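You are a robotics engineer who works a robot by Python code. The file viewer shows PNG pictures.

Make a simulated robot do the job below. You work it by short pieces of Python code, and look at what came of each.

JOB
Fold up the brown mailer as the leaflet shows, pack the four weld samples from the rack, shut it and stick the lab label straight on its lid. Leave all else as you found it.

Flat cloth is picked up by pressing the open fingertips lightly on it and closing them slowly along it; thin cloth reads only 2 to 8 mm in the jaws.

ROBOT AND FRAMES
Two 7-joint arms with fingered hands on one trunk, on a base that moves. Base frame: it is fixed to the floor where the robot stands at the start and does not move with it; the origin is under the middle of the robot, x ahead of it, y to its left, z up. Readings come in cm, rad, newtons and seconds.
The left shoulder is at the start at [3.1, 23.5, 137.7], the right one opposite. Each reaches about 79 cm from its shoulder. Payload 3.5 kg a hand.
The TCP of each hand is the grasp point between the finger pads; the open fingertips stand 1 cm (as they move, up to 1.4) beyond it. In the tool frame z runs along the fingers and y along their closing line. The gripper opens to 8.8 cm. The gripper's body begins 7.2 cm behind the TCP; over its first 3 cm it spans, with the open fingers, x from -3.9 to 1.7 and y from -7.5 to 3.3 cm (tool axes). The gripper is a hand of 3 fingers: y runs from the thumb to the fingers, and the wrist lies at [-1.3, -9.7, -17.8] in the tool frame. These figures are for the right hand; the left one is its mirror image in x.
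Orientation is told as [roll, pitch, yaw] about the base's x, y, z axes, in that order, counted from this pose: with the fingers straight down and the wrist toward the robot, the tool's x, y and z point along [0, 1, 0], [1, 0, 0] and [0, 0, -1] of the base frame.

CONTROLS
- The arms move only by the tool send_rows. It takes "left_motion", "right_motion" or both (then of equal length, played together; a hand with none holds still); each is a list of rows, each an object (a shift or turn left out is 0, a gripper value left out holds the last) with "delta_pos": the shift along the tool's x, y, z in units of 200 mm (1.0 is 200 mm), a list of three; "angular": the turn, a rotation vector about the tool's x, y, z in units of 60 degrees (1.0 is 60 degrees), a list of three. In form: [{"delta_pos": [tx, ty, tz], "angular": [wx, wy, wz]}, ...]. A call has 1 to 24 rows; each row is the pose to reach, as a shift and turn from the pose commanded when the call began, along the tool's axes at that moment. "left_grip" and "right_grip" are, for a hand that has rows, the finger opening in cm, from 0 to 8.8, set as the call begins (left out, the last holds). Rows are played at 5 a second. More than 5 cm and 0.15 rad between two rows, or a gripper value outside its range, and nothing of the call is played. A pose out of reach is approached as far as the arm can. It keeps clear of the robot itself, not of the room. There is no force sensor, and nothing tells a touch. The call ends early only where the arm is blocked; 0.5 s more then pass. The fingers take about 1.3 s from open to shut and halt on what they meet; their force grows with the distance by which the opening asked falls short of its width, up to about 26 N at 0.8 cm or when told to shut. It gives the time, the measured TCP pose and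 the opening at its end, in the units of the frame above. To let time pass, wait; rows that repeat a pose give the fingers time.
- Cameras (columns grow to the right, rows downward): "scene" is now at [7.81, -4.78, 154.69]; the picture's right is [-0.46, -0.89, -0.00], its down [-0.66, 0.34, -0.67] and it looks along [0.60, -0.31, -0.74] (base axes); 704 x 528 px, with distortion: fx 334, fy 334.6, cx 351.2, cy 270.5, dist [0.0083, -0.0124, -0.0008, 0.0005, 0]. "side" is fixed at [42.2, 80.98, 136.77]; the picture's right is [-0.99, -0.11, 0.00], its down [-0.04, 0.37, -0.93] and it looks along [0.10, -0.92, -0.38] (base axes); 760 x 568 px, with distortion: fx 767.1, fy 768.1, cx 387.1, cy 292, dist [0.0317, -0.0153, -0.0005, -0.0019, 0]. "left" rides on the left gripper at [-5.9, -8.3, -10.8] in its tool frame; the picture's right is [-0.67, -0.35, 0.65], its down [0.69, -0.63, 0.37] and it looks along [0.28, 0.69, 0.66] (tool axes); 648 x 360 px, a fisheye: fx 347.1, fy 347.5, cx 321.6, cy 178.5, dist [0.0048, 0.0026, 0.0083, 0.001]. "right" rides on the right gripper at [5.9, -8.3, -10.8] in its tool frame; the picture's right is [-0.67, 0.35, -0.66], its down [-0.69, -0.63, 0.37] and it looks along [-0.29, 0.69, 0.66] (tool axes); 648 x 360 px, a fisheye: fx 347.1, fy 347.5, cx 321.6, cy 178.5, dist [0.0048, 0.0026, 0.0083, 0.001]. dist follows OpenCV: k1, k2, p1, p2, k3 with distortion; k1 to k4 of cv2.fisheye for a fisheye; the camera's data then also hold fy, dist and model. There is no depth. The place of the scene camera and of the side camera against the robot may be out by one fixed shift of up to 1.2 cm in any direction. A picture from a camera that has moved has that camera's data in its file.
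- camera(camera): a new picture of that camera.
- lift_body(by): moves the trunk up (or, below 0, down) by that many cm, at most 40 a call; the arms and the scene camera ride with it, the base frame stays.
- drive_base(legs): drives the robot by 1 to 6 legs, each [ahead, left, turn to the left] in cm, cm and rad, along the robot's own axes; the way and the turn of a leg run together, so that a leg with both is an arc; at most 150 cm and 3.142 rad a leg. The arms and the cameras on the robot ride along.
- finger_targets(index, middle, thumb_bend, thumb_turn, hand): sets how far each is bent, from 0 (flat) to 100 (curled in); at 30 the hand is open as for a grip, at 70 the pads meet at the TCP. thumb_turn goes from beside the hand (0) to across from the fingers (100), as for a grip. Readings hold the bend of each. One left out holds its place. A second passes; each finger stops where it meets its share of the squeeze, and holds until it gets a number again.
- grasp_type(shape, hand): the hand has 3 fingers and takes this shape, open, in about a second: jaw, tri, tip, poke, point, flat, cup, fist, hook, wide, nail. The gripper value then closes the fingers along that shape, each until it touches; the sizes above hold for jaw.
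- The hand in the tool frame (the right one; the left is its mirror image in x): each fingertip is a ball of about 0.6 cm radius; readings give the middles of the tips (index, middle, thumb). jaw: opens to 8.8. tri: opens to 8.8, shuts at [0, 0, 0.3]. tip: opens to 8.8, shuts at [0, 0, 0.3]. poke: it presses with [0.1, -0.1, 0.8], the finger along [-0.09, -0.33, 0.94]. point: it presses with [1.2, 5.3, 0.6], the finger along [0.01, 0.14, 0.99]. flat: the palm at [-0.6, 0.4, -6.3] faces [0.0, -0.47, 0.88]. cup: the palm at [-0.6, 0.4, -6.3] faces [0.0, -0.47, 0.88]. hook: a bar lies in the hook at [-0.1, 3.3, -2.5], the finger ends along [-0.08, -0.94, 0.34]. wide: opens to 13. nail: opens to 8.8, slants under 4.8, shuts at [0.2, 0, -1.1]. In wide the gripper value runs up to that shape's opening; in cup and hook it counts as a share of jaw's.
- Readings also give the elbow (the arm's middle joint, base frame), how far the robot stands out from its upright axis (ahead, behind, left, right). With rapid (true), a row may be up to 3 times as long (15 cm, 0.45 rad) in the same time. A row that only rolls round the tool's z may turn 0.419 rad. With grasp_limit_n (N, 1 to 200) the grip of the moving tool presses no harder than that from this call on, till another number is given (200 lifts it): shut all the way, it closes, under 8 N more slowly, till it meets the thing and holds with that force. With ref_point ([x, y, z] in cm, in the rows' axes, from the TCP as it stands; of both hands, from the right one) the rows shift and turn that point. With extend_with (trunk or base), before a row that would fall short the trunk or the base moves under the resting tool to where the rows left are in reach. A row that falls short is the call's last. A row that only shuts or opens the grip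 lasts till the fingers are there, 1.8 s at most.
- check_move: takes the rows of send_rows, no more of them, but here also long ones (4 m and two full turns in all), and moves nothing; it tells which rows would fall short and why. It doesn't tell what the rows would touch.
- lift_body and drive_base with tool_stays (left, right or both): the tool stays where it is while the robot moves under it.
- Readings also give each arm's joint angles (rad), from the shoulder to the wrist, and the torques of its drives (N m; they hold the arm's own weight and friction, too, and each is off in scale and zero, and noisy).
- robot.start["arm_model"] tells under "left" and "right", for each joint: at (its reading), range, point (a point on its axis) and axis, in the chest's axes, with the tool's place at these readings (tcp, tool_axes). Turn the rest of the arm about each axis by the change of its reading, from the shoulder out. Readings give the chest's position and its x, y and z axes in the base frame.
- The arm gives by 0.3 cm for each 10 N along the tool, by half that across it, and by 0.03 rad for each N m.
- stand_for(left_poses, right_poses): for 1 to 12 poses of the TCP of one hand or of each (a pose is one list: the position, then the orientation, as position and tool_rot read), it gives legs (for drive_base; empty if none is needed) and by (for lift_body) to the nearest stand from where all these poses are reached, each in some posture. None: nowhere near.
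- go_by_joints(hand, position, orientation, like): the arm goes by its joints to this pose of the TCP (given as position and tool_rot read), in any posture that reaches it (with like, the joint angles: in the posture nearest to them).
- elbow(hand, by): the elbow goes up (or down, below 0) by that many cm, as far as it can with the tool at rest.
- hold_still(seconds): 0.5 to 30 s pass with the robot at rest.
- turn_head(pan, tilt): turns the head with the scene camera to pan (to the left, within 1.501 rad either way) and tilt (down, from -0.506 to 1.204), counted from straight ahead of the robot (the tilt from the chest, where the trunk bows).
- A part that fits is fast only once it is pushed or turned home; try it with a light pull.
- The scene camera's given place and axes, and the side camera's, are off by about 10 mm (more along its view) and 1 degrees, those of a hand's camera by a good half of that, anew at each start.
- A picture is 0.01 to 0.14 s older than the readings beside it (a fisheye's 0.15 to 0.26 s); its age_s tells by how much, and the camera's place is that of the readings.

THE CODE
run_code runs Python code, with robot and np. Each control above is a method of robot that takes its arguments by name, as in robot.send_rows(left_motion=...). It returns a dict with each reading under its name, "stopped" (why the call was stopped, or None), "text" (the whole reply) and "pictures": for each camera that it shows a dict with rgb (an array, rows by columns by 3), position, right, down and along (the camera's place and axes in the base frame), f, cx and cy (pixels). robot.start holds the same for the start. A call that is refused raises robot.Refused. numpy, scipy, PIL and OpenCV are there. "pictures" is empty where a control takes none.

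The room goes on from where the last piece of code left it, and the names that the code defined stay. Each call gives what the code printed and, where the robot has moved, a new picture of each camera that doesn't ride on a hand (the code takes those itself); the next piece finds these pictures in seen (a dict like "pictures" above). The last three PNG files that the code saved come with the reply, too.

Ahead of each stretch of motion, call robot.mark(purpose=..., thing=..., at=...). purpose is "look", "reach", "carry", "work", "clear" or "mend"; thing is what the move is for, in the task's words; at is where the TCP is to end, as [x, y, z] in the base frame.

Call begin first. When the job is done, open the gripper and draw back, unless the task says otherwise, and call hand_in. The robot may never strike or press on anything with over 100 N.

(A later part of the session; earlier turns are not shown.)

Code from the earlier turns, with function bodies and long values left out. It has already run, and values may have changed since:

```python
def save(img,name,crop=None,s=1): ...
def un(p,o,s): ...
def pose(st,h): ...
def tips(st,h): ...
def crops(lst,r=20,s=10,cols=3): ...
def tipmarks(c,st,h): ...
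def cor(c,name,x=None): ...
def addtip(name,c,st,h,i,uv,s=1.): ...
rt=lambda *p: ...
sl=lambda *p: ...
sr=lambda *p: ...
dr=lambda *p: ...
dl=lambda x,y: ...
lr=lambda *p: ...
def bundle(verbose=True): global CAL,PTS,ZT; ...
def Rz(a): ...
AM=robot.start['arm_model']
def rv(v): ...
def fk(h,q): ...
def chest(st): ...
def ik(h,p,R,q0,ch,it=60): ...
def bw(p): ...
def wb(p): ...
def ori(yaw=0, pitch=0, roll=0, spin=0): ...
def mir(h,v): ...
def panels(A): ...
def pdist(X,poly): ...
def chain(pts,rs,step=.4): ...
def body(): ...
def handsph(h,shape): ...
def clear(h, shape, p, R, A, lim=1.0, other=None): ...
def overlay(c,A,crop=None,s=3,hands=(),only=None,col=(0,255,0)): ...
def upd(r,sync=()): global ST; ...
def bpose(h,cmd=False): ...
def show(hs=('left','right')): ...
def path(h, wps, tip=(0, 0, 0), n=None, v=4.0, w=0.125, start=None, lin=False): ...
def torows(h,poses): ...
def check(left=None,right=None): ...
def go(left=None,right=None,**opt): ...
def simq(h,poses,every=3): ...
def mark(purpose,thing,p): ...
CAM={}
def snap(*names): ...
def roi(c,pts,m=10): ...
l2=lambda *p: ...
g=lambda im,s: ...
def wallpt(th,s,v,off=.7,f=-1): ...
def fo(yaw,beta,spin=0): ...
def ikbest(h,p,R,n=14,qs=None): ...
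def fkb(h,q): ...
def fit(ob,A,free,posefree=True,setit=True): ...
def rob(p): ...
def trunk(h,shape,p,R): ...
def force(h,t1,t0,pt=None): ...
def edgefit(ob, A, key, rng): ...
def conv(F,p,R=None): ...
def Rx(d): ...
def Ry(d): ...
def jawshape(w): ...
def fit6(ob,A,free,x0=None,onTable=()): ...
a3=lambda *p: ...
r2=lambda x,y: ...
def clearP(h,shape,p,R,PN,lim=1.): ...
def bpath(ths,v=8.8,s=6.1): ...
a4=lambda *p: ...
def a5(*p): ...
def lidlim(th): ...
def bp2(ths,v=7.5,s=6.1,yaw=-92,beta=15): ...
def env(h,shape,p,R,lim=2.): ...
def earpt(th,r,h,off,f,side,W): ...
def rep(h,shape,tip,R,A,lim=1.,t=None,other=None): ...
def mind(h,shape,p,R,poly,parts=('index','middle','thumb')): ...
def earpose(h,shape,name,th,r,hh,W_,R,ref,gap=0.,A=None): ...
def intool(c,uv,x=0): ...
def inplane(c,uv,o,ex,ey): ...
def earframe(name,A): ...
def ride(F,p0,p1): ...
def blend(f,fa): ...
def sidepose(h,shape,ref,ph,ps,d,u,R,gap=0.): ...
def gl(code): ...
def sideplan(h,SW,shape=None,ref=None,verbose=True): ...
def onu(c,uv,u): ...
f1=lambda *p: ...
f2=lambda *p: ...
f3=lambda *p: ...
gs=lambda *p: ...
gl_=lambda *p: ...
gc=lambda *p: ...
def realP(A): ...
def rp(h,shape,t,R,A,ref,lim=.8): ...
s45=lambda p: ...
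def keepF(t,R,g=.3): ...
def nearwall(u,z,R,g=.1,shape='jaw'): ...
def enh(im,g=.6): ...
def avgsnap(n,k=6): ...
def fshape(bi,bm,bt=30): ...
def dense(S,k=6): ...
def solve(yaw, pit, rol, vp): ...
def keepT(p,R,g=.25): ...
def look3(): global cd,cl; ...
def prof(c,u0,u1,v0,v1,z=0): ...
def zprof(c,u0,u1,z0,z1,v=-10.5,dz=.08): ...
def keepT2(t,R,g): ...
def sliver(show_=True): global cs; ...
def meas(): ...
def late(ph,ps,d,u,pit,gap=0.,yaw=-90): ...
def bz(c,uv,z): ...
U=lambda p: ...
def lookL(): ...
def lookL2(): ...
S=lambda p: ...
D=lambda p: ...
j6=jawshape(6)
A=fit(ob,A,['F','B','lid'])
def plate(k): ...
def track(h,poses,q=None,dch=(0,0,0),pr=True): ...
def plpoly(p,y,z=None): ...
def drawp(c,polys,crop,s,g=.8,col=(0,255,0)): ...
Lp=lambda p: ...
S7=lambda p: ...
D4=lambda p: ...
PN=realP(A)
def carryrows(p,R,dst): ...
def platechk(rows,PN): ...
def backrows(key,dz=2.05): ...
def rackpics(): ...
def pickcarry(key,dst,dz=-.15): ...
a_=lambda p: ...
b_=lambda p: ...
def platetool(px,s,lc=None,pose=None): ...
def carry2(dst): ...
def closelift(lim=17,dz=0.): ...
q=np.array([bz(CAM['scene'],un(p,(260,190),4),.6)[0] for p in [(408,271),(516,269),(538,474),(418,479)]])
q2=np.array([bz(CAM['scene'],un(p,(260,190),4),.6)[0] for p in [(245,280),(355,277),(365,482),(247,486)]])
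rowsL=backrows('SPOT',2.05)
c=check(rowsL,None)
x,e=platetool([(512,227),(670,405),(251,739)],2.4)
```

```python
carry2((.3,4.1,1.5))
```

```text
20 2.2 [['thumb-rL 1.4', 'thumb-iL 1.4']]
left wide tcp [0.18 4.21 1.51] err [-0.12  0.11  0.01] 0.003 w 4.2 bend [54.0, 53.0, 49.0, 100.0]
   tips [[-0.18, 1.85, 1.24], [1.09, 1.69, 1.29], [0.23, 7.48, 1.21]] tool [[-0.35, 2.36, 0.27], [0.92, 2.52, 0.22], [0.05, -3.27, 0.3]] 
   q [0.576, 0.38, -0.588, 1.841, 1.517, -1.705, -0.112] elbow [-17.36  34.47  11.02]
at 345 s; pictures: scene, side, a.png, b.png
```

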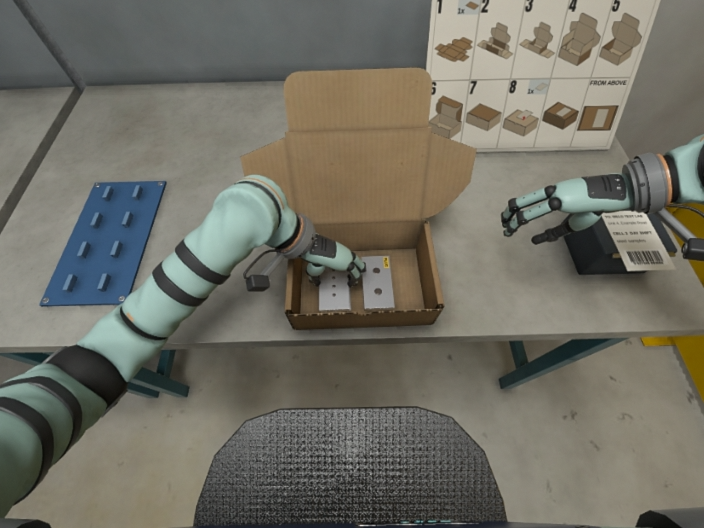

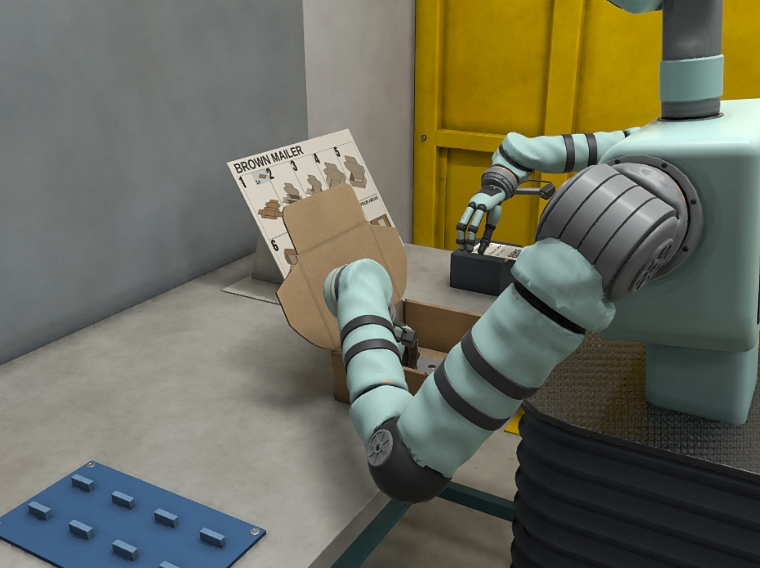

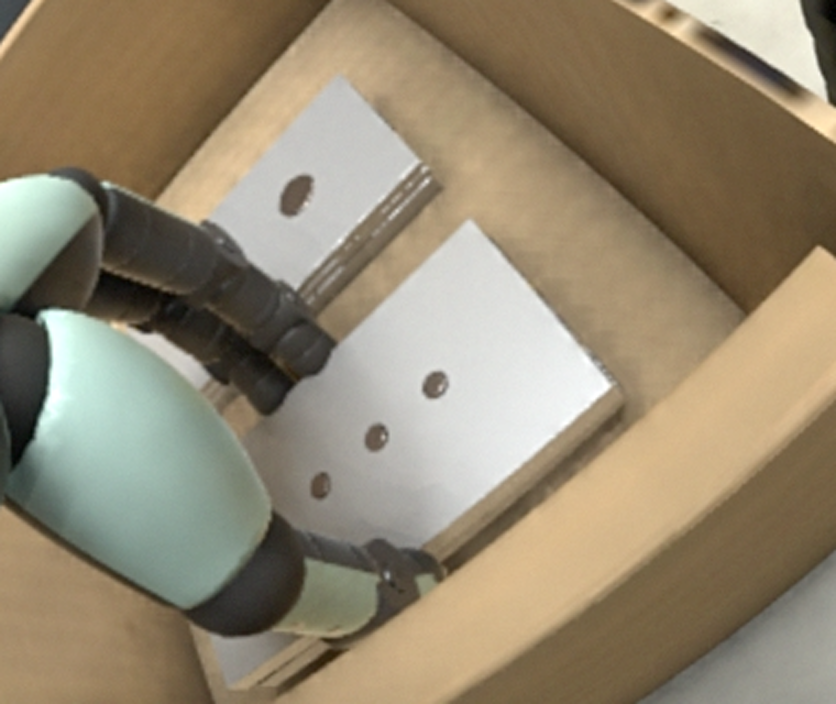

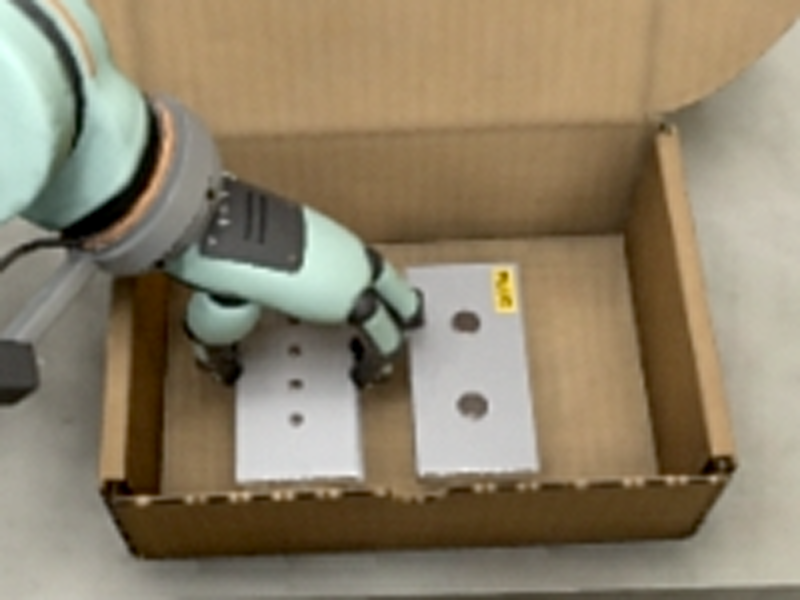

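```python
def lidfr(lam):
    l=np.radians(lam); return np.array([-np.sin(l),0,np.cos(l)]),np.array([-np.cos(l),0,-np.sin(l)])
def hinge(B): return np.array([7.5+7.85*np.cos(np.radians(B)),0,-.1+7.85*np.sin(np.radians(B))])
def flappose(h,th,lam,al,gam,lamh=None,s=9.3,w=5.2,B=87.2):
    sg=1 if h=='left' else -1; V=np.array([0,sg,0.]); L,n=lidfr(lam); t=np.radians(th)
    P=hinge(B)+s*L+(10.3+w*np.cos(t))*V+w*np.sin(t)*n
    Lh,nh=lidfr(lam if lamh is None else lamh); a=np.radians(al); g=np.radians(gam)
    e=V*np.cos(a)+nh*np.sin(a); m=V*np.sin(a)-nh*np.cos(a); z=-e*np.cos(g)-Lh*np.sin(g)
    R=np.column_stack([np.cross(m,z),m,z]); mt=V*np.sin(t)-n*np.cos(t)
    return P-R@np.array([0,0,.25]),R,np.degrees(np.arccos(np.clip(m@mt,-1,1)))
def lidA(th,lam,tk=0,B=87.2): return {**A,'B':B,'lid':lam+90-B,'dL':th,'dR':th,'tuck':tk}
Pt=panels(lidA(60,10,30)); print(np.round(Pt['dL'][5],2),np.round(Pt['tuck'][4],2)); L_,n_=lidfr(10); print(hinge(87.2)+11.3*L_+6.85*np.sin(np.pi/3)*n_+[0,10.3+3.425,0])
j0=jawshape(0.2)
def hh(pl,Rl,pr,Rr,sl=None,sr=None):
    a=np.vstack(list(handsph('left',sl or j0).values())); b=np.vstack(list(handsph('right',sr or j0).values()))
    X=pl+a[:,:3]@Rl.T; Y=pr+b[:,:3]@Rr.T
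    return (np.linalg.norm(X[:,None]-Y[None],axis=2)-a[:,3][:,None]-b[:,3][None]).min()
for gam in (15,35,55):
  print('gamma',gam); q={h:None for h in ('left','right')}
  for th,lam,al,lamh in [(0,-24.4,5,-24.4),(30,-20,22,-20),(60,-12,42,-12),(93,0,64,-5),(92,20,64,0),(91,40,64,5)]:
    ps={h:flappose(h,th,lam,al,gam,lamh) for h in q}; PNl=realP(lidA(th,lam)); s=''
    for h in q:
        p,R,mis=ps[h]
        q0=q[h] if q[h] is not None else np.array([.6,.6,-.5,1.6,1.0,-.8,0]) if h=='left' else np.array([.6,.6,-.5,1.6,2.,-.8,0])
        o=track(h,[(p,R)],q=q0,pr=False)[0]; q[h]=o[0]; s+=' %s q%s e%.1f'%(h[0],np.round(o[0],1),o[1])
    p,R,mis=ps['left']
    print(th,lam,'mis %.0f'%mis,'tcp',p.round(0),'wrist',(p+R@[1.3,-9.7,-17.8]).round(0),'hh %.1f'%hh(*ps['left'][:2],*ps['right'][:2]),s,clearP('left',j0,p,R,{k:v for k,v in PNl.items() if k!='dL'},1.),trunk('left',j0,p,R))
```

```text
[ 0.08 13.72 17.84] [ 0.68  8.   27.56]
[ 0.08 13.73 17.84]
gamma 15
0 -24.4 mis 5 tcp [12. 16. 16.] wrist [ 3. 32. 24.] hh 29.6  l q[ 0.4  0.7 -0.2  1.9  1.5 -1.2  1.6] e0.0 r q[ 0.6  1.2 -0.6  1.8  2.  -0.6  1.2] e0.0 [] []
30 -20 mis 8 tcp [ 9. 15. 17.] wrist [-5. 28. 26.] hh 27.7  l q[ 0.3  0.6 -0.2  2.3  1.  -1.3  2.1] e0.0 r q[ 0.5  1.2 -0.5  2.2  0.9 -0.7  2.3] e0.0 [] []
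60 -12 mis 18 tcp [ 5. 13. 18.] wrist [-13.  20.  25.] hh 23.5  l q[ 0.2  0.3 -0.4  2.5  0.3 -1.6  2.4] e0.0 r q[ 0.3  0.9 -0.5  2.5  0.4 -1.4  2.8] e0.0 [] []
93 0 mis 29 tcp [ 2. 10. 17.] wrist [-17.   9.  22.] hh 7.2  l q[ 0.1  0.1 -0.8  2.3 -0.5 -1.7  2.7] e0.0 r q[ 0.1  0.3 -0.7  2.5 -0.3 -1.7  2.7] e0.0 [] []
92 20 mis 28 tcp [-0. 10. 15.] wrist [-20.   9.  18.] hh 7.4  l q[ 0.   0.2 -0.9  2.3 -0.7 -1.6  2.8] e0.0 r q[-0.   0.4 -0.8  2.4 -0.5 -1.5  2.8] e0.0 [] ['wrist-trunk -1.0']
91 40 mis 27 tcp [-2. 10. 12.] wrist [-23.   9.  13.] hh 7.6  l q[-0.1  0.2 -0.9  2.2 -0.9 -1.4  3. ] e0.0 r q[-0.1  0.4 -0.8  2.3 -0.8 -1.3  3. ] e0.0 [] ['wrist-trunk -5.5']
gamma 35
0 -24.4 mis 5 tcp [12. 16. 16.] wrist [ 6. 30. 29.] hh 29.3  l q[ 0.6  0.7 -0.2  1.9  1.6 -1.6  1.7] e0.0 r q[ 0.8  1.2 -0.7  1.8  1.9 -0.9  1.4] e0.0 [] []
30 -20 mis 8 tcp [ 9. 15. 18.] wrist [-2. 26. 31.] hh 27.7  l q[ 0.6  0.7 -0.3  2.2  1.3 -1.7  2.3] e0.0 r q[ 0.8  1.3 -0.8  2.2  1.3 -1.   2.2] e0.0 [] []
60 -12 mis 18 tcp [ 5. 13. 18.] wrist [-10.  18.  31.] hh 18.1  l q[ 0.6  0.6 -0.6  2.4  1.  -2.2  2.9] e0.0 r q[ 0.8  1.2 -0.8  2.5  1.  -1.7  3. ] e0.0 [] []
93 0 mis 29 tcp [ 3. 10. 17.] wrist [-15.   8.  28.] hh 4.3  l q[ 0.4  0.1 -0.8  2.4  0.3 -2.6  3. ] e0.0 r q[ 0.4  0.3 -0.7  2.5  0.5 -2.5  3. ] e0.0 [] []
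92 20 mis 28 tcp [-0. 10. 15.] wrist [-18.   8.  24.] hh 4.5  l q[ 0.3  0.2 -0.9  2.4  0.1 -2.4  3. ] e0.0 r q[-0.1 -0.1 -0.6  2.5 -0.4 -1.6  2. ] e0.0 [] []
91 40 mis 27 tcp [-2. 10. 12.] wrist [-21.   8.  19.] hh 4.7  l q[ 0.2  0.3 -1.   2.3 -0.2 -2.2  3. ] e0.0 r q[-0.3  0.  -0.7  2.4 -0.6 -1.3  2.2] e0.0 [] ['wrist-trunk 0.0']
gamma 55
0 -24.4 mis 5 tcp [12. 16. 16.] wrist [ 8. 26. 33.] hh 28.2  l q[ 0.8  0.7 -0.3  1.8  1.7 -2.   1.8] e0.0 r q[ 1.1  1.2 -0.9  1.8  1.9 -1.3  1.5] e0.0 [] []
30 -20 mis 8 tcp [ 9. 15. 18.] wrist [ 1. 22. 35.] hh 21.3  l q[ 0.8  0.7 -0.4  2.1  1.6 -2.1  2.4] e0.0 r q[ 1.1  1.3 -1.   2.1  1.6 -1.4  2.1] e0.0 [] []
60 -12 mis 18 tcp [ 5. 13. 18.] wrist [-6. 15. 35.] hh 11.4  l q[ 0.7  0.4 -0.4  2.3  1.5 -2.8  3. ] e1.5 r q[ 1.3  1.2 -1.1  2.4  1.4 -1.9  3. ] e0.0 [] []
93 0 mis 29 tcp [ 3. 10. 17.] wrist [-11.   6.  32.] hh 0.4  l q[ 0.4 -0.3 -0.5  2.2  0.3 -2.8  2.6] e0.0 r q[ 0.4 -0.2 -0.4  2.4  0.5 -2.8  2.5] e0.0 [] []
92 20 mis 28 tcp [-0. 10. 15.] wrist [-15.   6.  29.] hh 0.6  l q[ 0.3 -0.1 -0.7  2.3  0.3 -2.7  2.7] e0.0 r q[ 0.3  0.  -0.6  2.4  0.4 -2.7  2.7] e0.0 [] []
91 40 mis 27 tcp [-2. 10. 12.] wrist [-18.   6.  24.] hh 0.8  l q[ 0.3  0.  -0.9  2.3  0.2 -2.6  2.9] e0.0 r q[ 0.2  0.2 -0.8  2.5  0.3 -2.5  2.8] e0.0 ['cam-tuck 0.3'] []
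at 345 s; pictures: none, as the robot has not moved
```

```python
STG=[(0,-24.4,5,-24.4),(30,-20,22,-20),(60,-12,42,-12),(93,0,66,-5),(92,20,66,0),(91,38,66,5)]
for d in (-8,-14,-20):
 for gam in (10,25,40):
  s=''
  for h in ('left','right'):
    q=np.array([.6,.8,-.4,1.5,1.3,-1.,1.2]); rg=np.array(AM[h]['range']); worst=9; emax=0; qq=[]
    for th,lam,al,lamh in STG:
        p,R,mis=flappose(h,th,lam,al,gam,lamh); q,e=track(h,[(p,R)],q=q,dch=(d,0,0),pr=False)[0]; worst=min(worst,np.minimum(q-rg[:,0],rg[:,1]-q).min()); emax=max(emax,e); qq.append(q)
    s+=' | %s m%.2f e%.1f q0%s q5%s'%(h[0],worst,emax,np.round(qq[0],1),np.round(qq[-1],1))
  print(d,gam,s)
```

```text
-8 10  | l m0.02 e0.0 q0[ 0.6  0.7 -0.3  1.6  1.7 -1.   1.4] q5[ 0.   0.1 -0.7  2.  -1.  -1.2  3. ] | r m0.03 e0.0 q0[ 0.7  0.8 -0.3  1.5  1.9 -1.   1.2] q5[ 0.   0.3 -0.7  2.1 -0.8 -1.2  3. ]
-8 25  | l m0.02 e0.0 q0[ 0.8  0.7 -0.4  1.5  1.7 -1.2  1.5] q5[ 0.3  0.2 -0.9  2.1 -0.4 -1.8  3. ] | r m0.03 e0.0 q0[ 0.8  0.8 -0.4  1.4  1.9 -1.2  1.3] q5[ 0.3  0.4 -0.8  2.2 -0.3 -1.7  3. ]
-8 40  | l m0.02 e0.0 q0[ 0.9  0.8 -0.5  1.5  1.7 -1.4  1.5] q5[ 0.4  0.2 -0.8  2.2  0.1 -2.2  3. ] | r m0.02 e0.0 q0[ 0.9  0.8 -0.5  1.4  1.8 -1.4  1.4] q5[ 0.4  0.4 -0.8  2.3  0.2 -2.2  3. ]
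-14 10  | l m0.02 e0.0 q0[ 0.8  0.6 -0.3  1.3  1.8 -1.   1.2] q5[ 0.2  0.1 -0.6  1.9 -0.9 -1.2  3. ] | r m0.04 e0.0 q0[ 0.9  0.7 -0.3  1.1  2.  -1.1  1.1] q5[ 0.2  0.2 -0.6  2.  -0.8 -1.1  3. ]
-14 25  | l m0.02 e0.0 q0[ 0.9  0.7 -0.4  1.2  1.7 -1.2  1.3] q5[ 0.4  0.3 -0.8  2.  -0.3 -1.8  3. ] | r m0.02 e0.0 q0[ 1.   0.7 -0.4  1.1  1.9 -1.3  1.1] q5[ 0.4  0.4 -0.7  2.1 -0.2 -1.7  3. ]
-14 40  | l m0.02 e0.0 q0[ 1.1  0.7 -0.5  1.1  1.7 -1.4  1.3] q5[ 0.6  0.3 -0.8  2.   0.2 -2.1  3. ] | r m0.02 e0.0 q0[ 1.1  0.7 -0.5  1.   1.9 -1.4  1.1] q5[ 0.6  0.5 -0.8  2.1  0.3 -2.   3. ]
-20 10  | l m0.02 e0.0 q0[ 1.   0.5 -0.3  0.8  1.9 -1.1  1. ] q5[ 0.4  0.  -0.5  1.7 -0.8 -1.1  3. ] | r m0.05 e0.0 q0[ 1.2  0.5 -0.2  0.5  2.1 -1.2  0.8] q5[ 0.3  0.2 -0.5  1.8 -0.7 -1.1  3. ]
-20 25  | l m0.03 e0.0 q0[ 1.2  0.5 -0.4  0.7  1.8 -1.2  1. ] q5[ 0.6  0.2 -0.7  1.8 -0.2 -1.6  3. ] | r m0.02 e18.8 q0[ 1.4  0.5 -0.3  0.2  2.  -1.3  0.7] q5[ 1.5 -0.2  0.9  0.1 -1.5 -1.4  3. ]
-20 40  | l m0.02 e0.0 q0[ 1.4  0.5 -0.5  0.5  1.8 -1.4  0.9] q5[ 0.7  0.3 -0.8  1.8  0.2 -2.   3. ] | r m0.02 e1.0 q0[ 1.4  0.5 -0.4  0.3  1.8 -1.4  0.8] q5[ 0.7  0.5 -0.8  1.9  0.3 -1.9  3. ]
at 345 s; pictures: none, as the robot has not moved
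```

```python
from scipy.spatial.transform import Rotation as Rot
MIRv=np.diag([1,-1,1.])
def toright(p,R): return MIRv@p, MIRv@R@np.diag([-1,1,1.])
def topR(lam,phi,rho,psi):
    L,n=lidfr(lam); V=np.array([0,1.,0]); R=np.column_stack([np.cross(-V,-L),-V,-L])
    R=Rot.from_rotvec(np.radians(rho)*np.cross(L,V)).as_matrix()@R       # body leans outboard
    R=Rot.from_rotvec(np.radians(psi)*np.cross(V,n)).as_matrix()@R       # thumb swings forward
    return Rot.from_rotvec(np.radians(phi)*np.cross(L,n)).as_matrix()@R  # body leans toward the robot
def sdist(shape,p,R,parts,poly,nrm):
    # signed: smallest distance of those spheres to the panel
    S_=handsph('left',shape); X=np.vstack([S_[k] for k in parts]); P=p+X[:,:3]@R.T
    return (pdist(P,poly)-X[:,3]-.1).min()
jw=jawshape(4.8); THT=np.array([0,-3.05,.22])
def wrench(th,lam,phi,rho,w,s,shape=jw,tht=THT,psi=None,gapT=0.,gapM=0.):
    PNl=realP(lidA(th,lam)); L,n=lidfr(lam); V=np.array([0,1.,0]); t=np.radians(th); e=V*np.cos(t)+n*np.sin(t); m=V*np.sin(t)-n*np.cos(t)
    C=hinge(87.2)+s*L+10.3*V+w*e
    def place(ps):
        R=topR(lam,phi,rho,ps); off=3.
        for i in range(40):
            p=C+off*m-R@tht; q=sdist(shape,p,R,['thumb'],PNl['dL'],m)-gapT
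            if abs(q)<.005: break
            off-=min(q,.5)
        return p,R
    if psi is None:
        psi=-50.
        for i in range(80):
            p,R=place(psi); q=min(sdist(shape,p,R,['index','middle','palm'],PNl[k],n) for k in ('lid','tuck'))-gapM
            if abs(q)<.02 or q<0: break
            psi+=min(q*8,4)
    p,R=place(psi); return p,R,psi,PNl
for phi,rho in ((12,15),(18,15),(12,28),(20,28)):
  print(phi,rho)
  for th,lam in ((0,-24.4),(25,-23),(50,-21)):
    p,R,psi,PNl=wrench(th,lam,phi,rho,4.5,10.3)
    L,n=lidfr(lam); mt=p+R@np.array([.87,2.98,.3])-hinge(87.2)
    print(' ',th,'psi %.0f'%psi,p.round(1),'mid s %.1f v %.1f b %.1f'%(mt@L,mt[1],mt@n),clearP('left',jw,p,R,PNl,.9))
```

```text
12 15
  0 psi -22 [12.2 12.1 17.9] mid s 11.5 v 9.1 b 0.7 ['palm-tuck 0.6', 'middle-lid 0.0', 'middle-tuck 0.2', 'middle-dL 0.7', 'thumb-dL 0.0']
  25 psi -1 [11.  11.9 18.7] mid s 11.9 v 8.9 b 0.7 ['middle-lid 0.0', 'middle-tuck 0.3', 'middle-dL 0.9', 'thumb-dL 0.0']
  50 psi 17 [ 9.8 11.  19.3] mid s 12.3 v 8.4 b 0.8 ['middle-lid 0.0', 'middle-tuck 0.1', 'thumb-dL -0.0']
18 15
  0 psi -23 [12.2 12.1 17.8] mid s 11.3 v 9.1 b 0.7 ['middle-lid 0.0', 'middle-tuck 0.8', 'middle-dL 0.7', 'thumb-dL 0.0']
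  25 psi -1 [11.1 11.9 18.6] mid s 11.9 v 9.0 b 0.7 ['middle-lid 0.0', 'middle-tuck 0.6', 'middle-dL 0.8', 'thumb-dL 0.0']
  50 psi 20 [ 9.9 11.1 19.3] mid s 12.6 v 8.6 b 0.7 ['middle-lid 0.0', 'middle-tuck 0.2', 'thumb-dL 0.0']
12 28
  0 psi -20 [12.4 12.4 18.5] mid s 12.8 v 9.5 b 0.7 ['middle-lid 0.0', 'middle-tuck 0.3', 'middle-dL 0.4', 'thumb-dL 0.0']
  25 psi 3 [11.2 12.1 19.3] mid s 13.2 v 9.4 b 0.7 ['middle-lid 0.0', 'middle-tuck 0.1', 'middle-dL 0.5', 'thumb-dL 0.0']
  50 psi 23 [10.  11.3 19.9] mid s 13.6 v 9.1 b 0.7 ['middle-lid 0.0', 'middle-tuck 0.0', 'middle-dL 0.7', 'thumb-dL -0.0']
20 28
  0 psi -19 [12.4 12.3 18.4] mid s 12.6 v 9.4 b 0.7 ['middle-lid 0.0', 'middle-tuck 0.6', 'middle-dL 0.4', 'thumb-dL 0.0']
  25 psi 5 [11.3 12.2 19.2] mid s 13.3 v 9.5 b 0.7 ['middle-lid 0.0', 'middle-tuck 0.2', 'middle-dL 0.3', 'thumb-dL 0.0']
  50 psi 29 [10.1 11.6 20. ] mid s 14.0 v 9.6 b 0.7 ['middle-lid 0.0', 'middle-tuck 0.1', 'middle-dL 0.4', 'thumb-dL 0.0']
at 345 s; pictures: none, as the robot has not moved
```

```python
jw=jawshape(5.6); THT=np.array([0,-3.43,.22]); PHI,RHO=18,15
def wr(th,lam,**k): return wrench(th,lam,PHI,RHO,4.5,10.3,shape=jw,tht=THT,**k)
W0=wr(0,-24.4,gapT=.7,gapM=.7); WS=[wr(th,lam) for th,lam in ((0,-24.4),(12,-23.7),(25,-23),(38,-22),(52,-21))]
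for x in [W0]+WS: print('psi %.0f'%x[2],x[0].round(1),clearP('left',jw,x[0],x[1],x[3],.9))
def pinchpose(th,lam,phi,psi=None,w=4.6,s=10.5,B=87.2,rho=RHO):
    L,n=lidfr(lam); V=np.array([0,1.,0]); t=np.radians(th); C=hinge(B)+s*L+10.3*V+w*(V*np.cos(t)+n*np.sin(t))
    R=topR(lam,phi,rho,th-90 if psi is None else psi); return C-R@np.array([0,0,.1]),R
PS=[(98,-15,12,87.2),(98,0,9,87.8),(98,15,6,89.),(97,30,3,90.),(95,47,0,90.)]
PQ=[pinchpose(th,lam,phi,psi=4,B=B) for th,lam,phi,B in PS]
for (th,lam,phi,B),(p,R) in zip(PS,PQ): print(th,lam,p.round(1),clearP('left',j0,p,R,{k:v for k,v in realP(lidA(th,lam,0,B)).items() if k!='dL'},1.2),trunk('left',j0,p,R))
L0,n0=lidfr(-24.4)
appr=[(W0[0]+5.2*L0+4.5*n0,W0[1],4.),(W0[0]+4.6*L0+.5*n0,W0[1],2.2),(W0[0]+2.5*L0,W0[1],1.8),(W0[0],W0[1],1.2)]
pL,RL=bpose('left',True)
rowsL=path('left',[(pL+[0,0,1.1],RL,.55),(pL+[0,.4,7],RL,3.2),(np.array([2.,8,16.]),topR(-12,12,8,-15),4.)]+appr)
rowsR=path('right',[toright(p,R)+(v,) for p,R,v in [(np.array([4.,17,20.5]),topR(-12,12,18,-5),2.)]+appr],n=len(rowsL))
PNl=realP(lidA(0,-24.4)); PNl.pop('base')
for (p,R),(p2,R2) in zip(rowsL,rowsR): print(p.round(1),clearP('left',jw,p,R,PNl,.9),p2.round(1),clearP('right',jw,p2,R2,PNl,.9))
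allL=[rowsL[i] for i in (3,6,9,-1)]+[x[:2] for x in WS]+PQ; allR=[rowsR[i] for i in (3,6,9,-1)]+[toright(*x[:2]) for x in WS]+[toright(*x) for x in PQ]
c=check(allL,allR)
o=track('left',allL[::2]+allL[-1:]); o=track('right',allR[::2]+allR[-1:])
```

```text
psi -33 [12.2 12.1 17.6] ['middle-lid 0.7', 'thumb-dL 0.7']
psi -21 [12.3 11.8 17.8] ['palm-tuck 0.7', 'middle-lid 0.0', 'middle-tuck 0.7', 'thumb-dL 0.0']
psi -12 [11.7 11.8 18.2] ['middle-lid 0.0', 'middle-tuck 0.7', 'thumb-dL 0.0']
psi -1 [11.1 11.6 18.7] ['middle-lid 0.0', 'middle-tuck 0.5', 'thumb-dL 0.0']
psi 9 [10.5 11.3 19.1] ['middle-lid 0.0', 'middle-tuck 0.3', 'thumb-dL 0.0']
psi 19 [ 9.9 10.7 19.5] ['middle-lid 0.0', 'middle-tuck 0.2', 'thumb-dL 0.0']
98 -15 [ 6.2  9.7 19.2] [] []
98 0 [ 3.2  9.7 18.3] [] []
98 15 [ 0.5  9.7 16.8] [] []
97 30 [-1.8  9.8 14.6] [] []
95 47 [-3.4  9.9 11.6] [] []
[0.3 4.1 1.8] [] [  0.2 -20.8  16.4] []
[0.3 4.1 2.5] [] [  1.1 -19.8  17.6] []
[0.3 4.2 4.9] [] [  2.1 -18.8  18.7] []
[0.3 4.5 8.5] [] [  3.2 -17.8  19.8] []
[ 0.7  5.6 11.6] [] [  4.3 -16.7  20.7] []
[ 1.5  7.3 14.7] [] [  5.5 -15.4  21.8] []
[ 2.8  8.8 17.6] [] [  6.9 -14.   22.9] []
[ 5.5 10.5 21. ] [] [  8.3 -12.8  23.8] []
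[ 8.5 11.8 23.6] [] [  9.8 -12.1  24.2] []
[11.  12.1 24.1] [] [ 11.7 -12.1  23.8] []
[13.1 12.1 22.9] [] [ 13.5 -12.1  22.5] []
[13.6 12.1 21.4] [] [ 13.5 -12.1  21. ] []
[13.2 12.1 19.7] ['middle-lid 0.7'] [ 13.1 -12.1  19.5] ['middle-lid 0.7']
[12.7 12.1 18.5] ['palm-tuck 0.9', 'middle-lid 0.6'] [ 12.7 -12.1  18.4] ['palm-tuck 0.9', 'middle-lid 0.6']
[12.2 12.1 17.6] ['middle-lid 0.7', 'thumb-dL 0.7'] [ 12.2 -12.1  17.6] ['middle-lid 0.7', 'thumb-dR 0.7']
check n=14: left hand would fall short: row 3 (row 3: joint 5 at its end (1 is at the shoulder); short by 0.6 cm and 0.017 rad; another posture of the arm reaches the last pose; with extend_with the robot looks for a place from which the rows are in reach)
right hand would fall short: row 3, 4 (row 3: joint 5 at its end (1 is at the shoulder); short by 3.0 cm and 0.157 rad; another posture of the arm reaches the last pose; with extend_with the robot looks for a place from which the rows are in reach)
left fingertips at the last pose, as now bent (base frame): [[48.3, -17.0, 92.0], [49.1, -17.3, 93.0], [51.3, -12.2, 91.0]]
right fingertips at the last pose, as now bent (base frame): [[42.7, -31.1, 91.9],
[0.3 4.5 8.5] [ 0.71  0.43 -0.57  1.94  1.68 -1.83  0.11] e 0.01 margin 0.57 elb [-14.  35.  14.]
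[11.  12.1 24.1] [ 1.23  0.52 -0.4   1.11  2.84 -2.47 -0.23] e 0.54 margin 0.02 elb [-4. 34. 28.]
[12.3 11.8 17.8] [ 1.07  0.43 -0.25  1.15  2.49 -2.32 -0.28] e 0.01 margin 0.37 elb [-6. 33. 23.]
[11.1 11.6 18.7] [ 0.9   0.46 -0.17  1.52  2.17 -2.05 -0.08] e 0.00 margin 0.70 elb [-9. 35. 19.]
[ 9.9 10.7 19.5] [ 0.78  0.45 -0.16  1.85  1.81 -1.87  0.21] e 0.00 margin 0.67 elb [-12.  36.  16.]
[ 3.2  9.7 18.3] [ 0.63  0.44 -0.17  2.1   1.86 -1.89  0.01] e 0.01 margin 0.42 elb [-15.  37.  13.]
[-1.8  9.8 14.6] [ 0.23  0.23 -0.16  2.43  1.44 -1.79 -0.47] e 0.01 margin 0.08 elb [-27.  33.   7.]
[-3.4  9.9 11.6] [-0.07  0.1  -0.19  2.47  1.25 -1.54 -1.04] e 0.01 margin 0.04 elb [-37.  30.   6.]
[  3.2 -17.8  19.8] [ 0.8   1.25 -0.57  1.82  2.64 -1.4  -0.72] e 0.00 margin 0.22 elb [-20. -47.  31.]
[ 11.7 -12.1  23.8] [ 1.19  0.56 -0.31  1.03  2.84 -2.6  -0.25] e 3.42 margin 0.02 elb [ -6. -32.  30.]
[ 12.3 -11.8  17.8] [ 1.08  0.49 -0.22  1.06  2.65 -2.51 -0.26] e 0.00 margin 0.21 elb [ -7. -29.  24.]
[ 11.1 -11.6  18.7] [ 0.89  0.48 -0.07  1.45  2.3  -2.24 -0.08] e 0.00 margin 0.56 elb [-11. -31.  19.]
[  9.9 -10.7  19.5] [ 0.75  0.45 -0.01  1.79  1.96 -2.04  0.15] e 0.00 margin 0.72 elb [-14. -31.  16.]
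[ 3.2 -9.7 18.3] [ 0.59  0.43 -0.    2.05  2.06 -2.09 -0.03] e 0.01 margin 0.46 elb [-18. -32.  13.]
[-1.8 -9.8 14.6] [ 0.21  0.13  0.11  2.4   1.76 -2.08 -0.53] e 0.01 margin 0.12 elb [-29. -25.   6.]
[-3.4 -9.9 11.6] [-0.03 -0.13  0.17  2.44  1.64 -2.   -1.09] e 0.00 margin 0.07 elb [-37. -17.   6.]
at 345 s; pictures: scene, side
```

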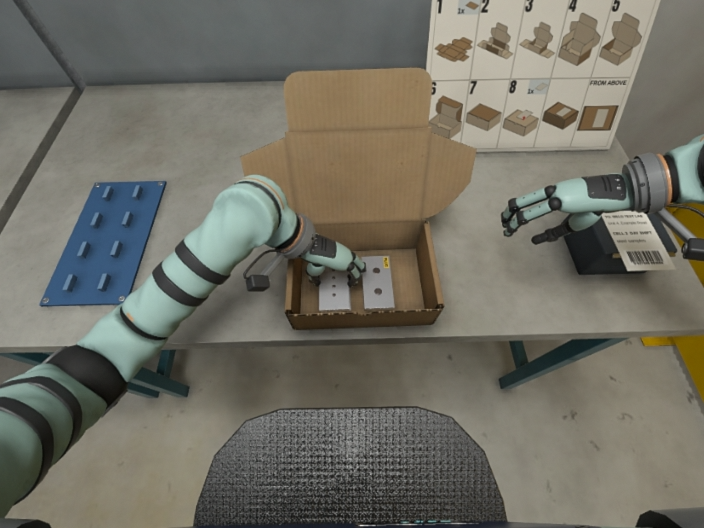

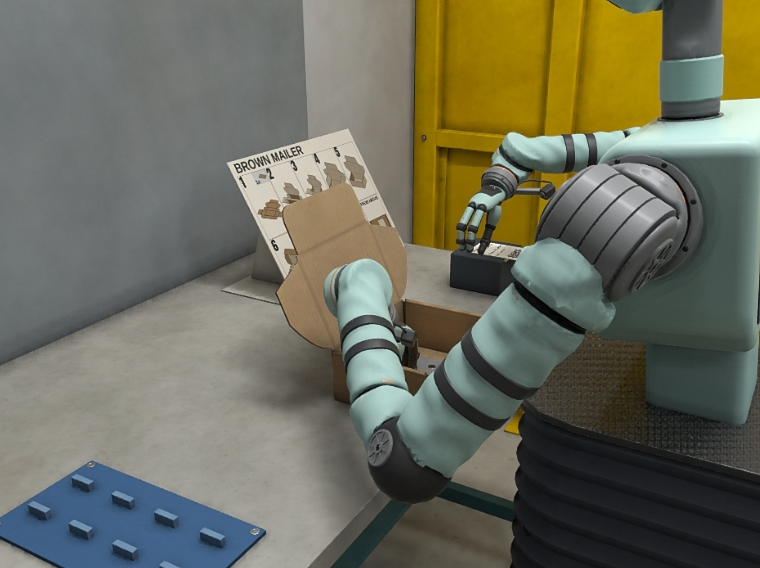

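```python
V_=np.array([0,1.,0])
Ra=topR(-24.4,22,18,-12); Rb_=topR(-24.4,20,16,-28)
appr=[(W0[0]+6*n0+5*V_+.5*L0,Ra,4.),(W0[0]+.9*n0+4.6*V_+.2*L0,Rb_,2.4),(W0[0]+2.8*V_+.05*n0,W0[1],1.6),(W0[0],W0[1],1.3)]
rowsL=path('left',[(pL+[0,0,1.1],RL,.55),(pL+[0,.4,7],RL,3.2),(np.array([1.5,10,14.5]),topR(-8,10,8,-4),4.)]+appr)
rowsR=path('right',[toright(p,R)+(v,) for p,R,v in appr],n=len(rowsL))
for (p,R),(p2,R2) in zip(rowsL,rowsR): print(p.round(1),clearP('left',jw,p,R,PNl,.9),p2.round(1),clearP('right',jw,p2,R2,PNl,.9))
allL=[rowsL[i] for i in (3,6,9,-4,-1)]+[x[:2] for x in WS]+PQ; allR=[rowsR[i] for i in (3,6,9,-4,-1)]+[toright(*x[:2]) for x in WS]+[toright(*x) for x in PQ]
c=check(allL,allR)
for dz in (0,7,14):
    for h,al in (('left',allL),('right',allR)):
        o=track(h,al,dch=(-dz*.17,0,dz),pr=False); rg=np.array(AM[h]['range'])
        print(dz,h,[round(float(np.minimum(q-rg[:,0],rg[:,1]-q).min()),2) for q,e in o],'e',round(max(e for q,e in o),1),'q4 min',round(min(q[3] for q,e in o),2),'q6',round(min(q[5] for q,e in o),2))
```

```text
[0.3 4.1 1.8] [] [  1.  -20.5  17. ] []
[0.3 4.1 2.5] [] [  2.5 -19.3  18.4] []
[0.3 4.2 4.8] [] [  4.  -18.3  19.5] []
[0.3 4.5 8.4] [] [  5.3 -17.6  20.3] []
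[ 0.6  6.3 11.3] [] [  6.7 -17.1  20.6] []
[ 1.3  9.4 14. ] [] [  8.  -17.   20.4] []
[ 2.6 12.4 16.7] [] [  9.4 -16.9  19.7] []
[ 4.7 15.5 19.3] [] [ 10.6 -16.8  18.9] []
[ 6.8 17.1 20.6] [] [ 11.4 -16.7  18.2] []
[ 9.  17.  19.9] [] [ 11.8 -16.1  17.9] []
[11.  16.8 18.5] [] [ 12.1 -15.1  17.7] ['middle-dR 0.8']
[11.9 16.1 17.9] [] [ 12.2 -14.3  17.7] ['middle-dR 0.7', 'thumb-dR 0.9']
[12.2 14.5 17.7] ['middle-dL 0.7'] [ 12.2 -13.5  17.6] ['middle-lid 0.7', 'middle-dR 0.7', 'thumb-dR 0.8']
[12.2 13.3 17.6] ['middle-lid 0.7', 'middle-dL 0.7', 'thumb-dL 0.8'] [ 12.2 -12.8  17.6] ['middle-lid 0.7', 'thumb-dR 0.8']
[12.2 12.1 17.6] ['middle-lid 0.7', 'thumb-dL 0.7'] [ 12.2 -12.1  17.6] ['middle-lid 0.7', 'thumb-dR 0.7']
check n=15: right hand would fall short: row 3, 4, 5 (row 3: joint 5 at its end (1 is at the shoulder); short by 1.3 cm and 0.087 rad; another posture of the arm reaches the last pose; with extend_with the robot looks for a place from which the rows are in reach)
left fingertips at the last pose, as now bent (base frame): [[48.3, -17.0, 92.0], [49.1, -17.3, 93.0], [51.3, -12.2, 91.0]]
right fingertips at the last pose, as now bent (base frame): [[42.7, -31.1, 91.9], [43.5, -31.5, 92.9], [41.9, -35.7, 91.3]]
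0 left [0.57, 0.57, 0.25, 0.07, 0.09, 0.31, 0.47, 0.64, 0.81, 0.66, 0.66, 0.41, 0.21, 0.07, 0.04] e 0.0 q4 min 0.94 q6 -2.37
0 right [0.13, 0.02, 0.02, 0.02, 0.02, 0.21, 0.38, 0.56, 0.69, 0.72, 0.66, 0.46, 0.25, 0.12, 0.07] e 2.2 q4 min 0.89 q6 -2.7
7 left [0.73, 0.69, 0.36, 0.21, 0.23, 0.41, 0.55, 0.72, 0.91, 0.77, 0.77, 0.52, 0.34, 0.24, 0.24] e 0.0 q4 min 0.69 q6 -2.34
7 right [0.22, 0.06, 0.02, 0.02, 0.07, 0.26, 0.4, 0.56, 0.73, 0.82, 0.73, 0.57, 0.38, 0.28, 0.28] e 0.0 q4 min 0.51 q6 -2.55
14 left [0.68, 0.86, 0.48, 0.22, 0.22, 0.53, 0.56, 0.53, 0.5, 0.44, 0.48, 0.39, 0.29, 0.19, 0.13] e 0.9 q4 min 0.25 q6 -2.37
14 right [0.29, 0.13, 0.04, 0.03, 0.03, 0.09, 0.22, 0.36, 0.52, 0.74, 0.56, 0.72, 0.55, 0.47, 0.5] e 2.1 q4 min 0.35 q6 -2.31
at 345 s; pictures: scene, side
```

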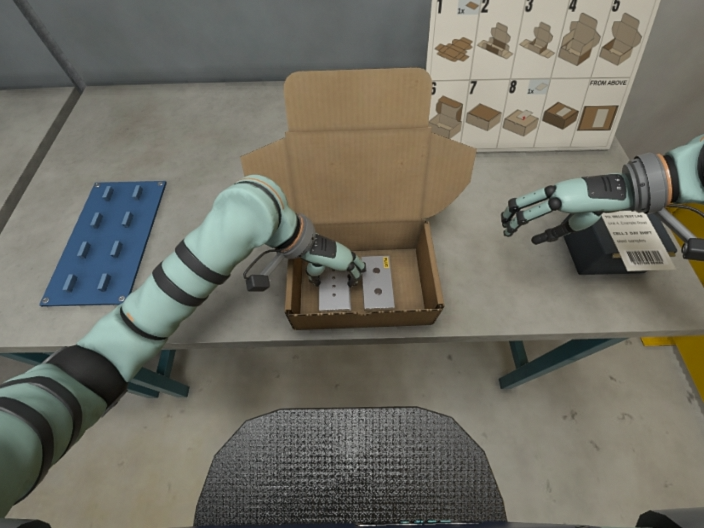

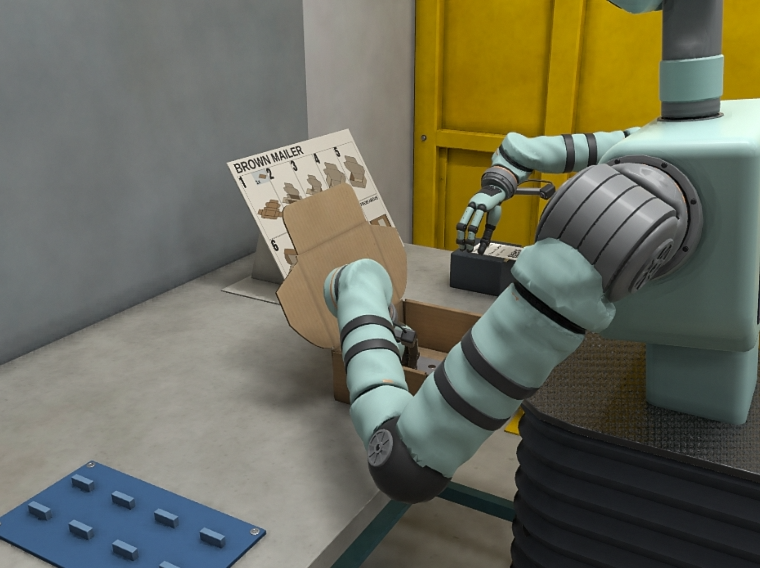

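```python
rgR=np.array(AM['right']['range'])
for op in (5.6,7.2):
  sh=jawshape(op); tht=np.array([0,-(op/2+.62),.2])
  for phi in (18,28,38):
    for rho in (5,15,25):
        p,R,psi,PNx=wrench(0,-24.4,phi,rho,4.5,10.6,shape=sh,tht=tht,gapT=.45,gapM=.45)
        mt=p+R@np.array([.87,op/2+.6,.3])-hinge(87.2)
        out=[]
        for dv in (0,4):
            q,e=track('right',[toright(p+dv*V_,R)],q=np.array([1.08,.6,-.3,1.06,2.5,-2.3,-.26]),pr=False)[0]; out.append('q5 %.2f q6 %.2f e%.1f'%(q[4],q[5],e))
        print(op,phi,rho,'psi %.0f'%psi,'mid s %.1f v %.1f'%(mt@L0,mt[1]),out)
```

```text
5.6 18 5 psi -32 mid s 10.2 v 8.6 ['q5 2.76 q6 -2.59 e0.0', 'q5 2.84 q6 -2.53 e0.0']
5.6 18 15 psi -28 mid s 11.5 v 8.5 ['q5 2.81 q6 -2.53 e0.0', 'q5 2.84 q6 -2.64 e0.9']
5.6 18 25 psi -25 mid s 12.7 v 8.8 ['q5 2.84 q6 -2.61 e0.3', 'q5 2.84 q6 -2.46 e2.2']
5.6 28 5 psi -38 mid s 9.4 v 8.9 ['q5 2.64 q6 -2.58 e0.0', 'q5 2.72 q6 -2.63 e0.0']
5.6 28 15 psi -31 mid s 10.8 v 8.7 ['q5 2.66 q6 -2.49 e0.0', 'q5 2.76 q6 -2.55 e0.0']
5.6 28 25 psi -25 mid s 12.2 v 8.8 ['q5 2.71 q6 -2.42 e0.0', 'q5 2.82 q6 -2.50 e0.0']
5.6 38 5 psi -49 mid s 8.2 v 9.7 ['q5 2.59 q6 -2.65 e0.0', 'q5 2.67 q6 -2.70 e0.0']
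5.6 38 15 psi -36 mid s 10.0 v 8.9 ['q5 2.57 q6 -2.49 e0.0', 'q5 2.66 q6 -2.55 e0.0']
5.6 38 25 psi -27 mid s 11.6 v 8.8 ['q5 2.59 q6 -2.39 e0.0', 'q5 2.69 q6 -2.46 e0.0']
7.2 18 5 psi -30 mid s 10.1 v 7.1 ['q5 2.69 q6 -2.53 e0.0', 'q5 2.79 q6 -2.60 e0.0']
7.2 18 15 psi -25 mid s 11.8 v 7.0 ['q5 2.72 q6 -2.46 e0.0', 'q5 2.83 q6 -2.54 e0.0']
7.2 18 25 psi -20 mid s 13.3 v 7.3 ['q5 2.75 q6 -2.38 e0.0', 'q5 2.84 q6 -2.59 e0.1']
7.2 28 5 psi -34 mid s 9.3 v 7.3 ['q5 2.54 q6 -2.50 e0.0', 'q5 2.63 q6 -2.56 e0.0']
7.2 28 15 psi -26 mid s 11.2 v 7.1 ['q5 2.56 q6 -2.39 e0.0', 'q5 2.65 q6 -2.46 e0.0']
7.2 28 25 psi -20 mid s 12.8 v 7.3 ['q5 2.59 q6 -2.31 e0.0', 'q5 2.69 q6 -2.38 e0.0']
7.2 38 5 psi -45 mid s 7.8 v 8.2 ['q5 2.50 q6 -2.58 e0.0', 'q5 2.58 q6 -2.63 e0.0']
7.2 38 15 psi -31 mid s 10.1 v 7.3 ['q5 2.46 q6 -2.40 e0.0', 'q5 2.55 q6 -2.46 e0.0']
7.2 38 25 psi -21 mid s 12.1 v 7.3 ['q5 2.47 q6 -2.28 e0.0', 'q5 2.57 q6 -2.35 e0.0']
at 345 s; pictures: none, as the robot has not moved
```

```python
OP=7.2; jw=jawshape(OP); THT=np.array([0,-(OP/2+.62),.2]); RHO=17
def wr(th,lam,phi,**k): return wrench(th,lam,phi,RHO,4.5,10.45,shape=jw,tht=THT,**k)
W0=wr(0,-24.4,28,gapT=.55,gapM=.55); WS=[wr(th,lam,phi) for th,lam,phi in ((0,-24.4,28),(12,-23.7,26),(25,-23,24),(38,-22,22),(52,-21,20))]
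for x,lam in zip([W0]+WS,(-24.4,-24.4,-23.7,-23,-22,-21)):
    mt=x[0]+x[1]@np.array([.87,OP/2+.6,.3])-hinge(87.2); L_,n_=lidfr(lam)
    print('psi %.0f'%x[2],x[0].round(1),'mid s %.1f v %.1f'%(mt@L_,mt[1]),clearP('left',jw,x[0],x[1],x[3],.9))
Ra=topR(-24.4,28,18,-12); Rb_=topR(-24.4,28,17,-23)
preA=(W0[0]+5*n0+4.6*V_+.5*L0,Ra,4.)
appr=[(W0[0]+.8*n0+4.4*V_+.2*L0,Rb_,1.8),(W0[0]+2.8*V_+.05*n0,W0[1],1.4),(W0[0],W0[1],1.2)]
rowsL=path('left',[(pL+[0,0,1.1],RL,.55),(pL+[0,.4,7],RL,3.2),(np.array([1.5,10,14.5]),topR(-8,12,8,-4),4.),preA])
rowsR=path('right',[toright(*preA[:2])+(2.,)],n=len(rowsL))
r2L=path('left',appr,start=preA[:2]); r2R=[toright(*x) for x in r2L]
for (p,R),(p2,R2) in zip(rowsL+r2L,rowsR+r2R): print(p.round(1),clearP('left',jw,p,R,PNl,.9),p2.round(1),clearP('right',jw,p2,R2,PNl,.9))
PQ=[pinchpose(th,lam,phi,psi=4,B=B,rho=RHO) for th,lam,phi,B in PS]
allL=[rowsL[3],rowsL[6],rowsL[-1]]+r2L[1::2]+[r2L[-1]]+[x[:2] for x in WS]+PQ; allR=[rowsR[3],rowsR[6],rowsR[-1]]+[toright(*x) for x in allL[3:]]
c=check(allL,allR)
```

```text
psi -27 [12.5 11.3 17.6] mid s 11.2 v 7.2 ['middle-lid 0.6', 'thumb-dL 0.6']
psi -17 [12.6 11.  17.9] mid s 11.8 v 6.8 ['middle-lid -0.0', 'thumb-dL 0.0']
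psi -9 [12.  11.1 18.4] mid s 12.4 v 6.9 ['middle-lid -0.0', 'middle-tuck 0.7', 'thumb-dL 0.0']
psi 1 [11.4 11.  19. ] mid s 13.0 v 6.9 ['middle-lid -0.0', 'middle-tuck 0.4', 'thumb-dL 0.0']
psi 9 [10.8 10.7 19.5] mid s 13.5 v 6.8 ['middle-lid -0.0', 'middle-tuck 0.2', 'thumb-dL 0.0']
psi 17 [10.1 10.1 19.9] mid s 13.8 v 6.4 ['middle-lid -0.0', 'middle-tuck 0.1', 'thumb-dL 0.0']
[0.3 4.1 1.8] [] [  0.4 -21.1  15.7] []
[0.3 4.1 2.5] [] [  1.3 -20.5  16.3] []
[0.3 4.2 4.8] [] [  2.3 -19.8  16.8] []
[0.3 4.5 8.3] [] [  3.3 -19.1  17.4] []
[ 0.6  6.3 11.2] [] [  4.3 -18.5  17.9] []
[ 1.3  9.4 13.9] [] [  5.2 -17.8  18.5] []
[ 2.6 11.7 16.2] [] [  6.2 -17.2  19. ] []
[ 5.  13.9 18.3] [] [  7.2 -16.5  19.6] []
[ 8.1 15.9 20.1] [] [  8.1 -15.9  20.1] []
[10.2 15.8 19.1] [] [ 10.2 -15.8  19.1] []
[11.5 15.7 18.3] [] [ 11.5 -15.7  18.3] []
[12.2 15.  17.8] ['middle-lid 0.9', 'middle-dL 0.7'] [ 12.2 -15.   17.8] ['middle-lid 0.9', 'middle-dR 0.7']
[12.5 13.6 17.6] ['middle-lid 0.6', 'middle-dL 0.8'] [ 12.5 -13.6  17.6] ['middle-lid 0.6', 'middle-dR 0.8']
[12.5 12.4 17.6] ['middle-lid 0.6', 'thumb-dL 0.8'] [ 12.5 -12.4  17.6] ['middle-lid 0.6', 'thumb-dR 0.8']
[12.5 11.3 17.6] ['middle-lid 0.6', 'thumb-dL 0.6'] [ 12.5 -11.3  17.6] ['middle-lid 0.6', 'thumb-dR 0.6']
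check n=17: every row is in reach
left fingertips at the last pose, as now bent (base frame): [[48.2, -16.9, 92.1], [49.1, -17.3, 93.1], [51.4, -12.3, 90.9]]
right fingertips at the last pose, as now bent (base frame): [[42.6, -31.0, 92.0], [43.5, -31.5, 93.0], [41.9, -35.7, 91.2]]
at 345 s; pictures: scene, side
```

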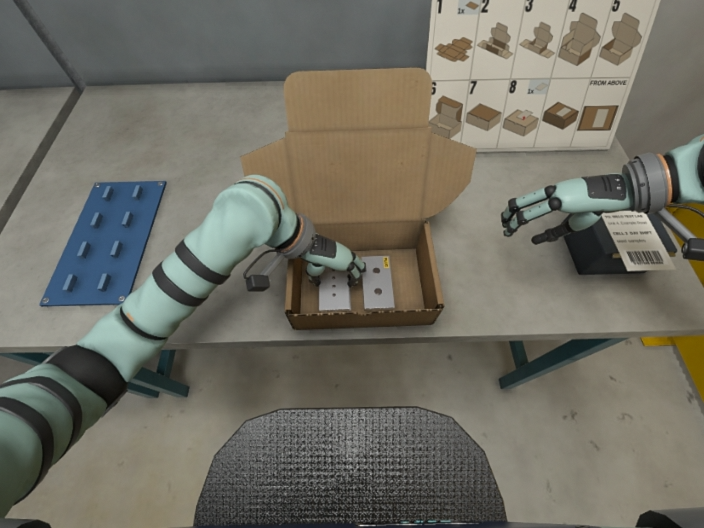

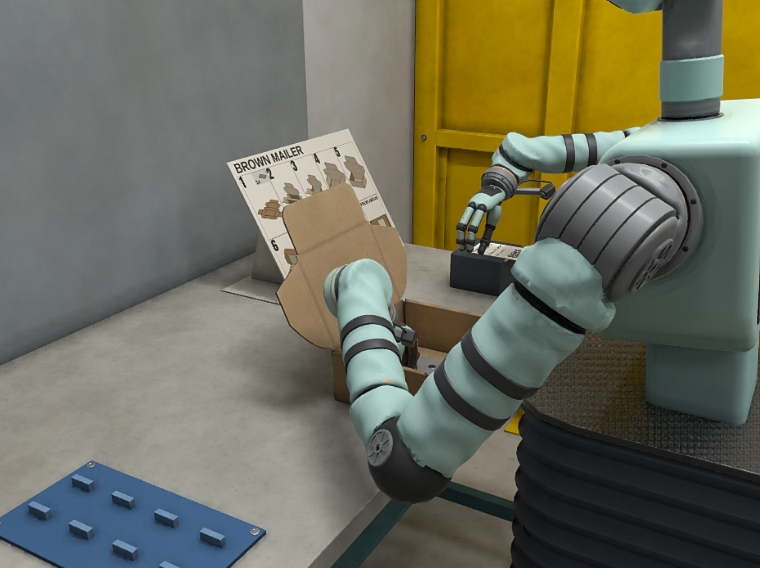

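```python
mark('reach','mailer dust flaps',list(W0[0]))
r=go(rowsL,rowsR,left_grip=6.,right_grip=OP); show()
avgsnap('scene',3); snap('side','left','right'); Al=lidA(0,-24.4)
save(overlay(CAM['scene'],Al,(215,35,505,345),3.2),'a.png'); save(overlay(CAM['left'],Al,(0,0,648,360),1.6),'b.png'); save(overlay(CAM['right'],Al,(0,0,648,360),1.6),'c.png')
```

```text
left wide tcp [ 7.96 16.   20.07] err [-0.17  0.15 -0.04] 0.005 w 6.04 bend [43.0, 43.0, 42.0, 99.0]
   tips [[6.72, 12.67, 20.83], [8.19, 12.37, 20.91], [8.81, 19.32, 18.64]] tool [[-0.47, 3.59, 0.3], [1.03, 3.58, 0.3], [0.05, -3.69, 0.35]] 
   q [0.833, 0.702, -0.237, 1.66, 2.407, -1.95, -0.34] elbow [-11.28  41.95  21.14]
right jaw tcp [  8.03 -15.87  20.01] err [-0.1  -0.02 -0.1 ] 0.004 w 7.13 bend [37.0, 37.0, 38.0, 98.0]
   tips [[6.67, -11.95, 20.83], [7.97, -11.66, 20.94], [8.99, -19.66, 18.61]] tool [[0.45, 4.18, 0.42], [-0.88, 4.2, 0.4], [-0.05, -4.15, 0.17]] 
   q [0.997, 1.061, -0.661, 1.569, 2.674, -1.623, -0.77] elbow [-14.06 -43.16  29.67]
at 348 s; pictures: scene, side, a.png, b.png, c.png
```

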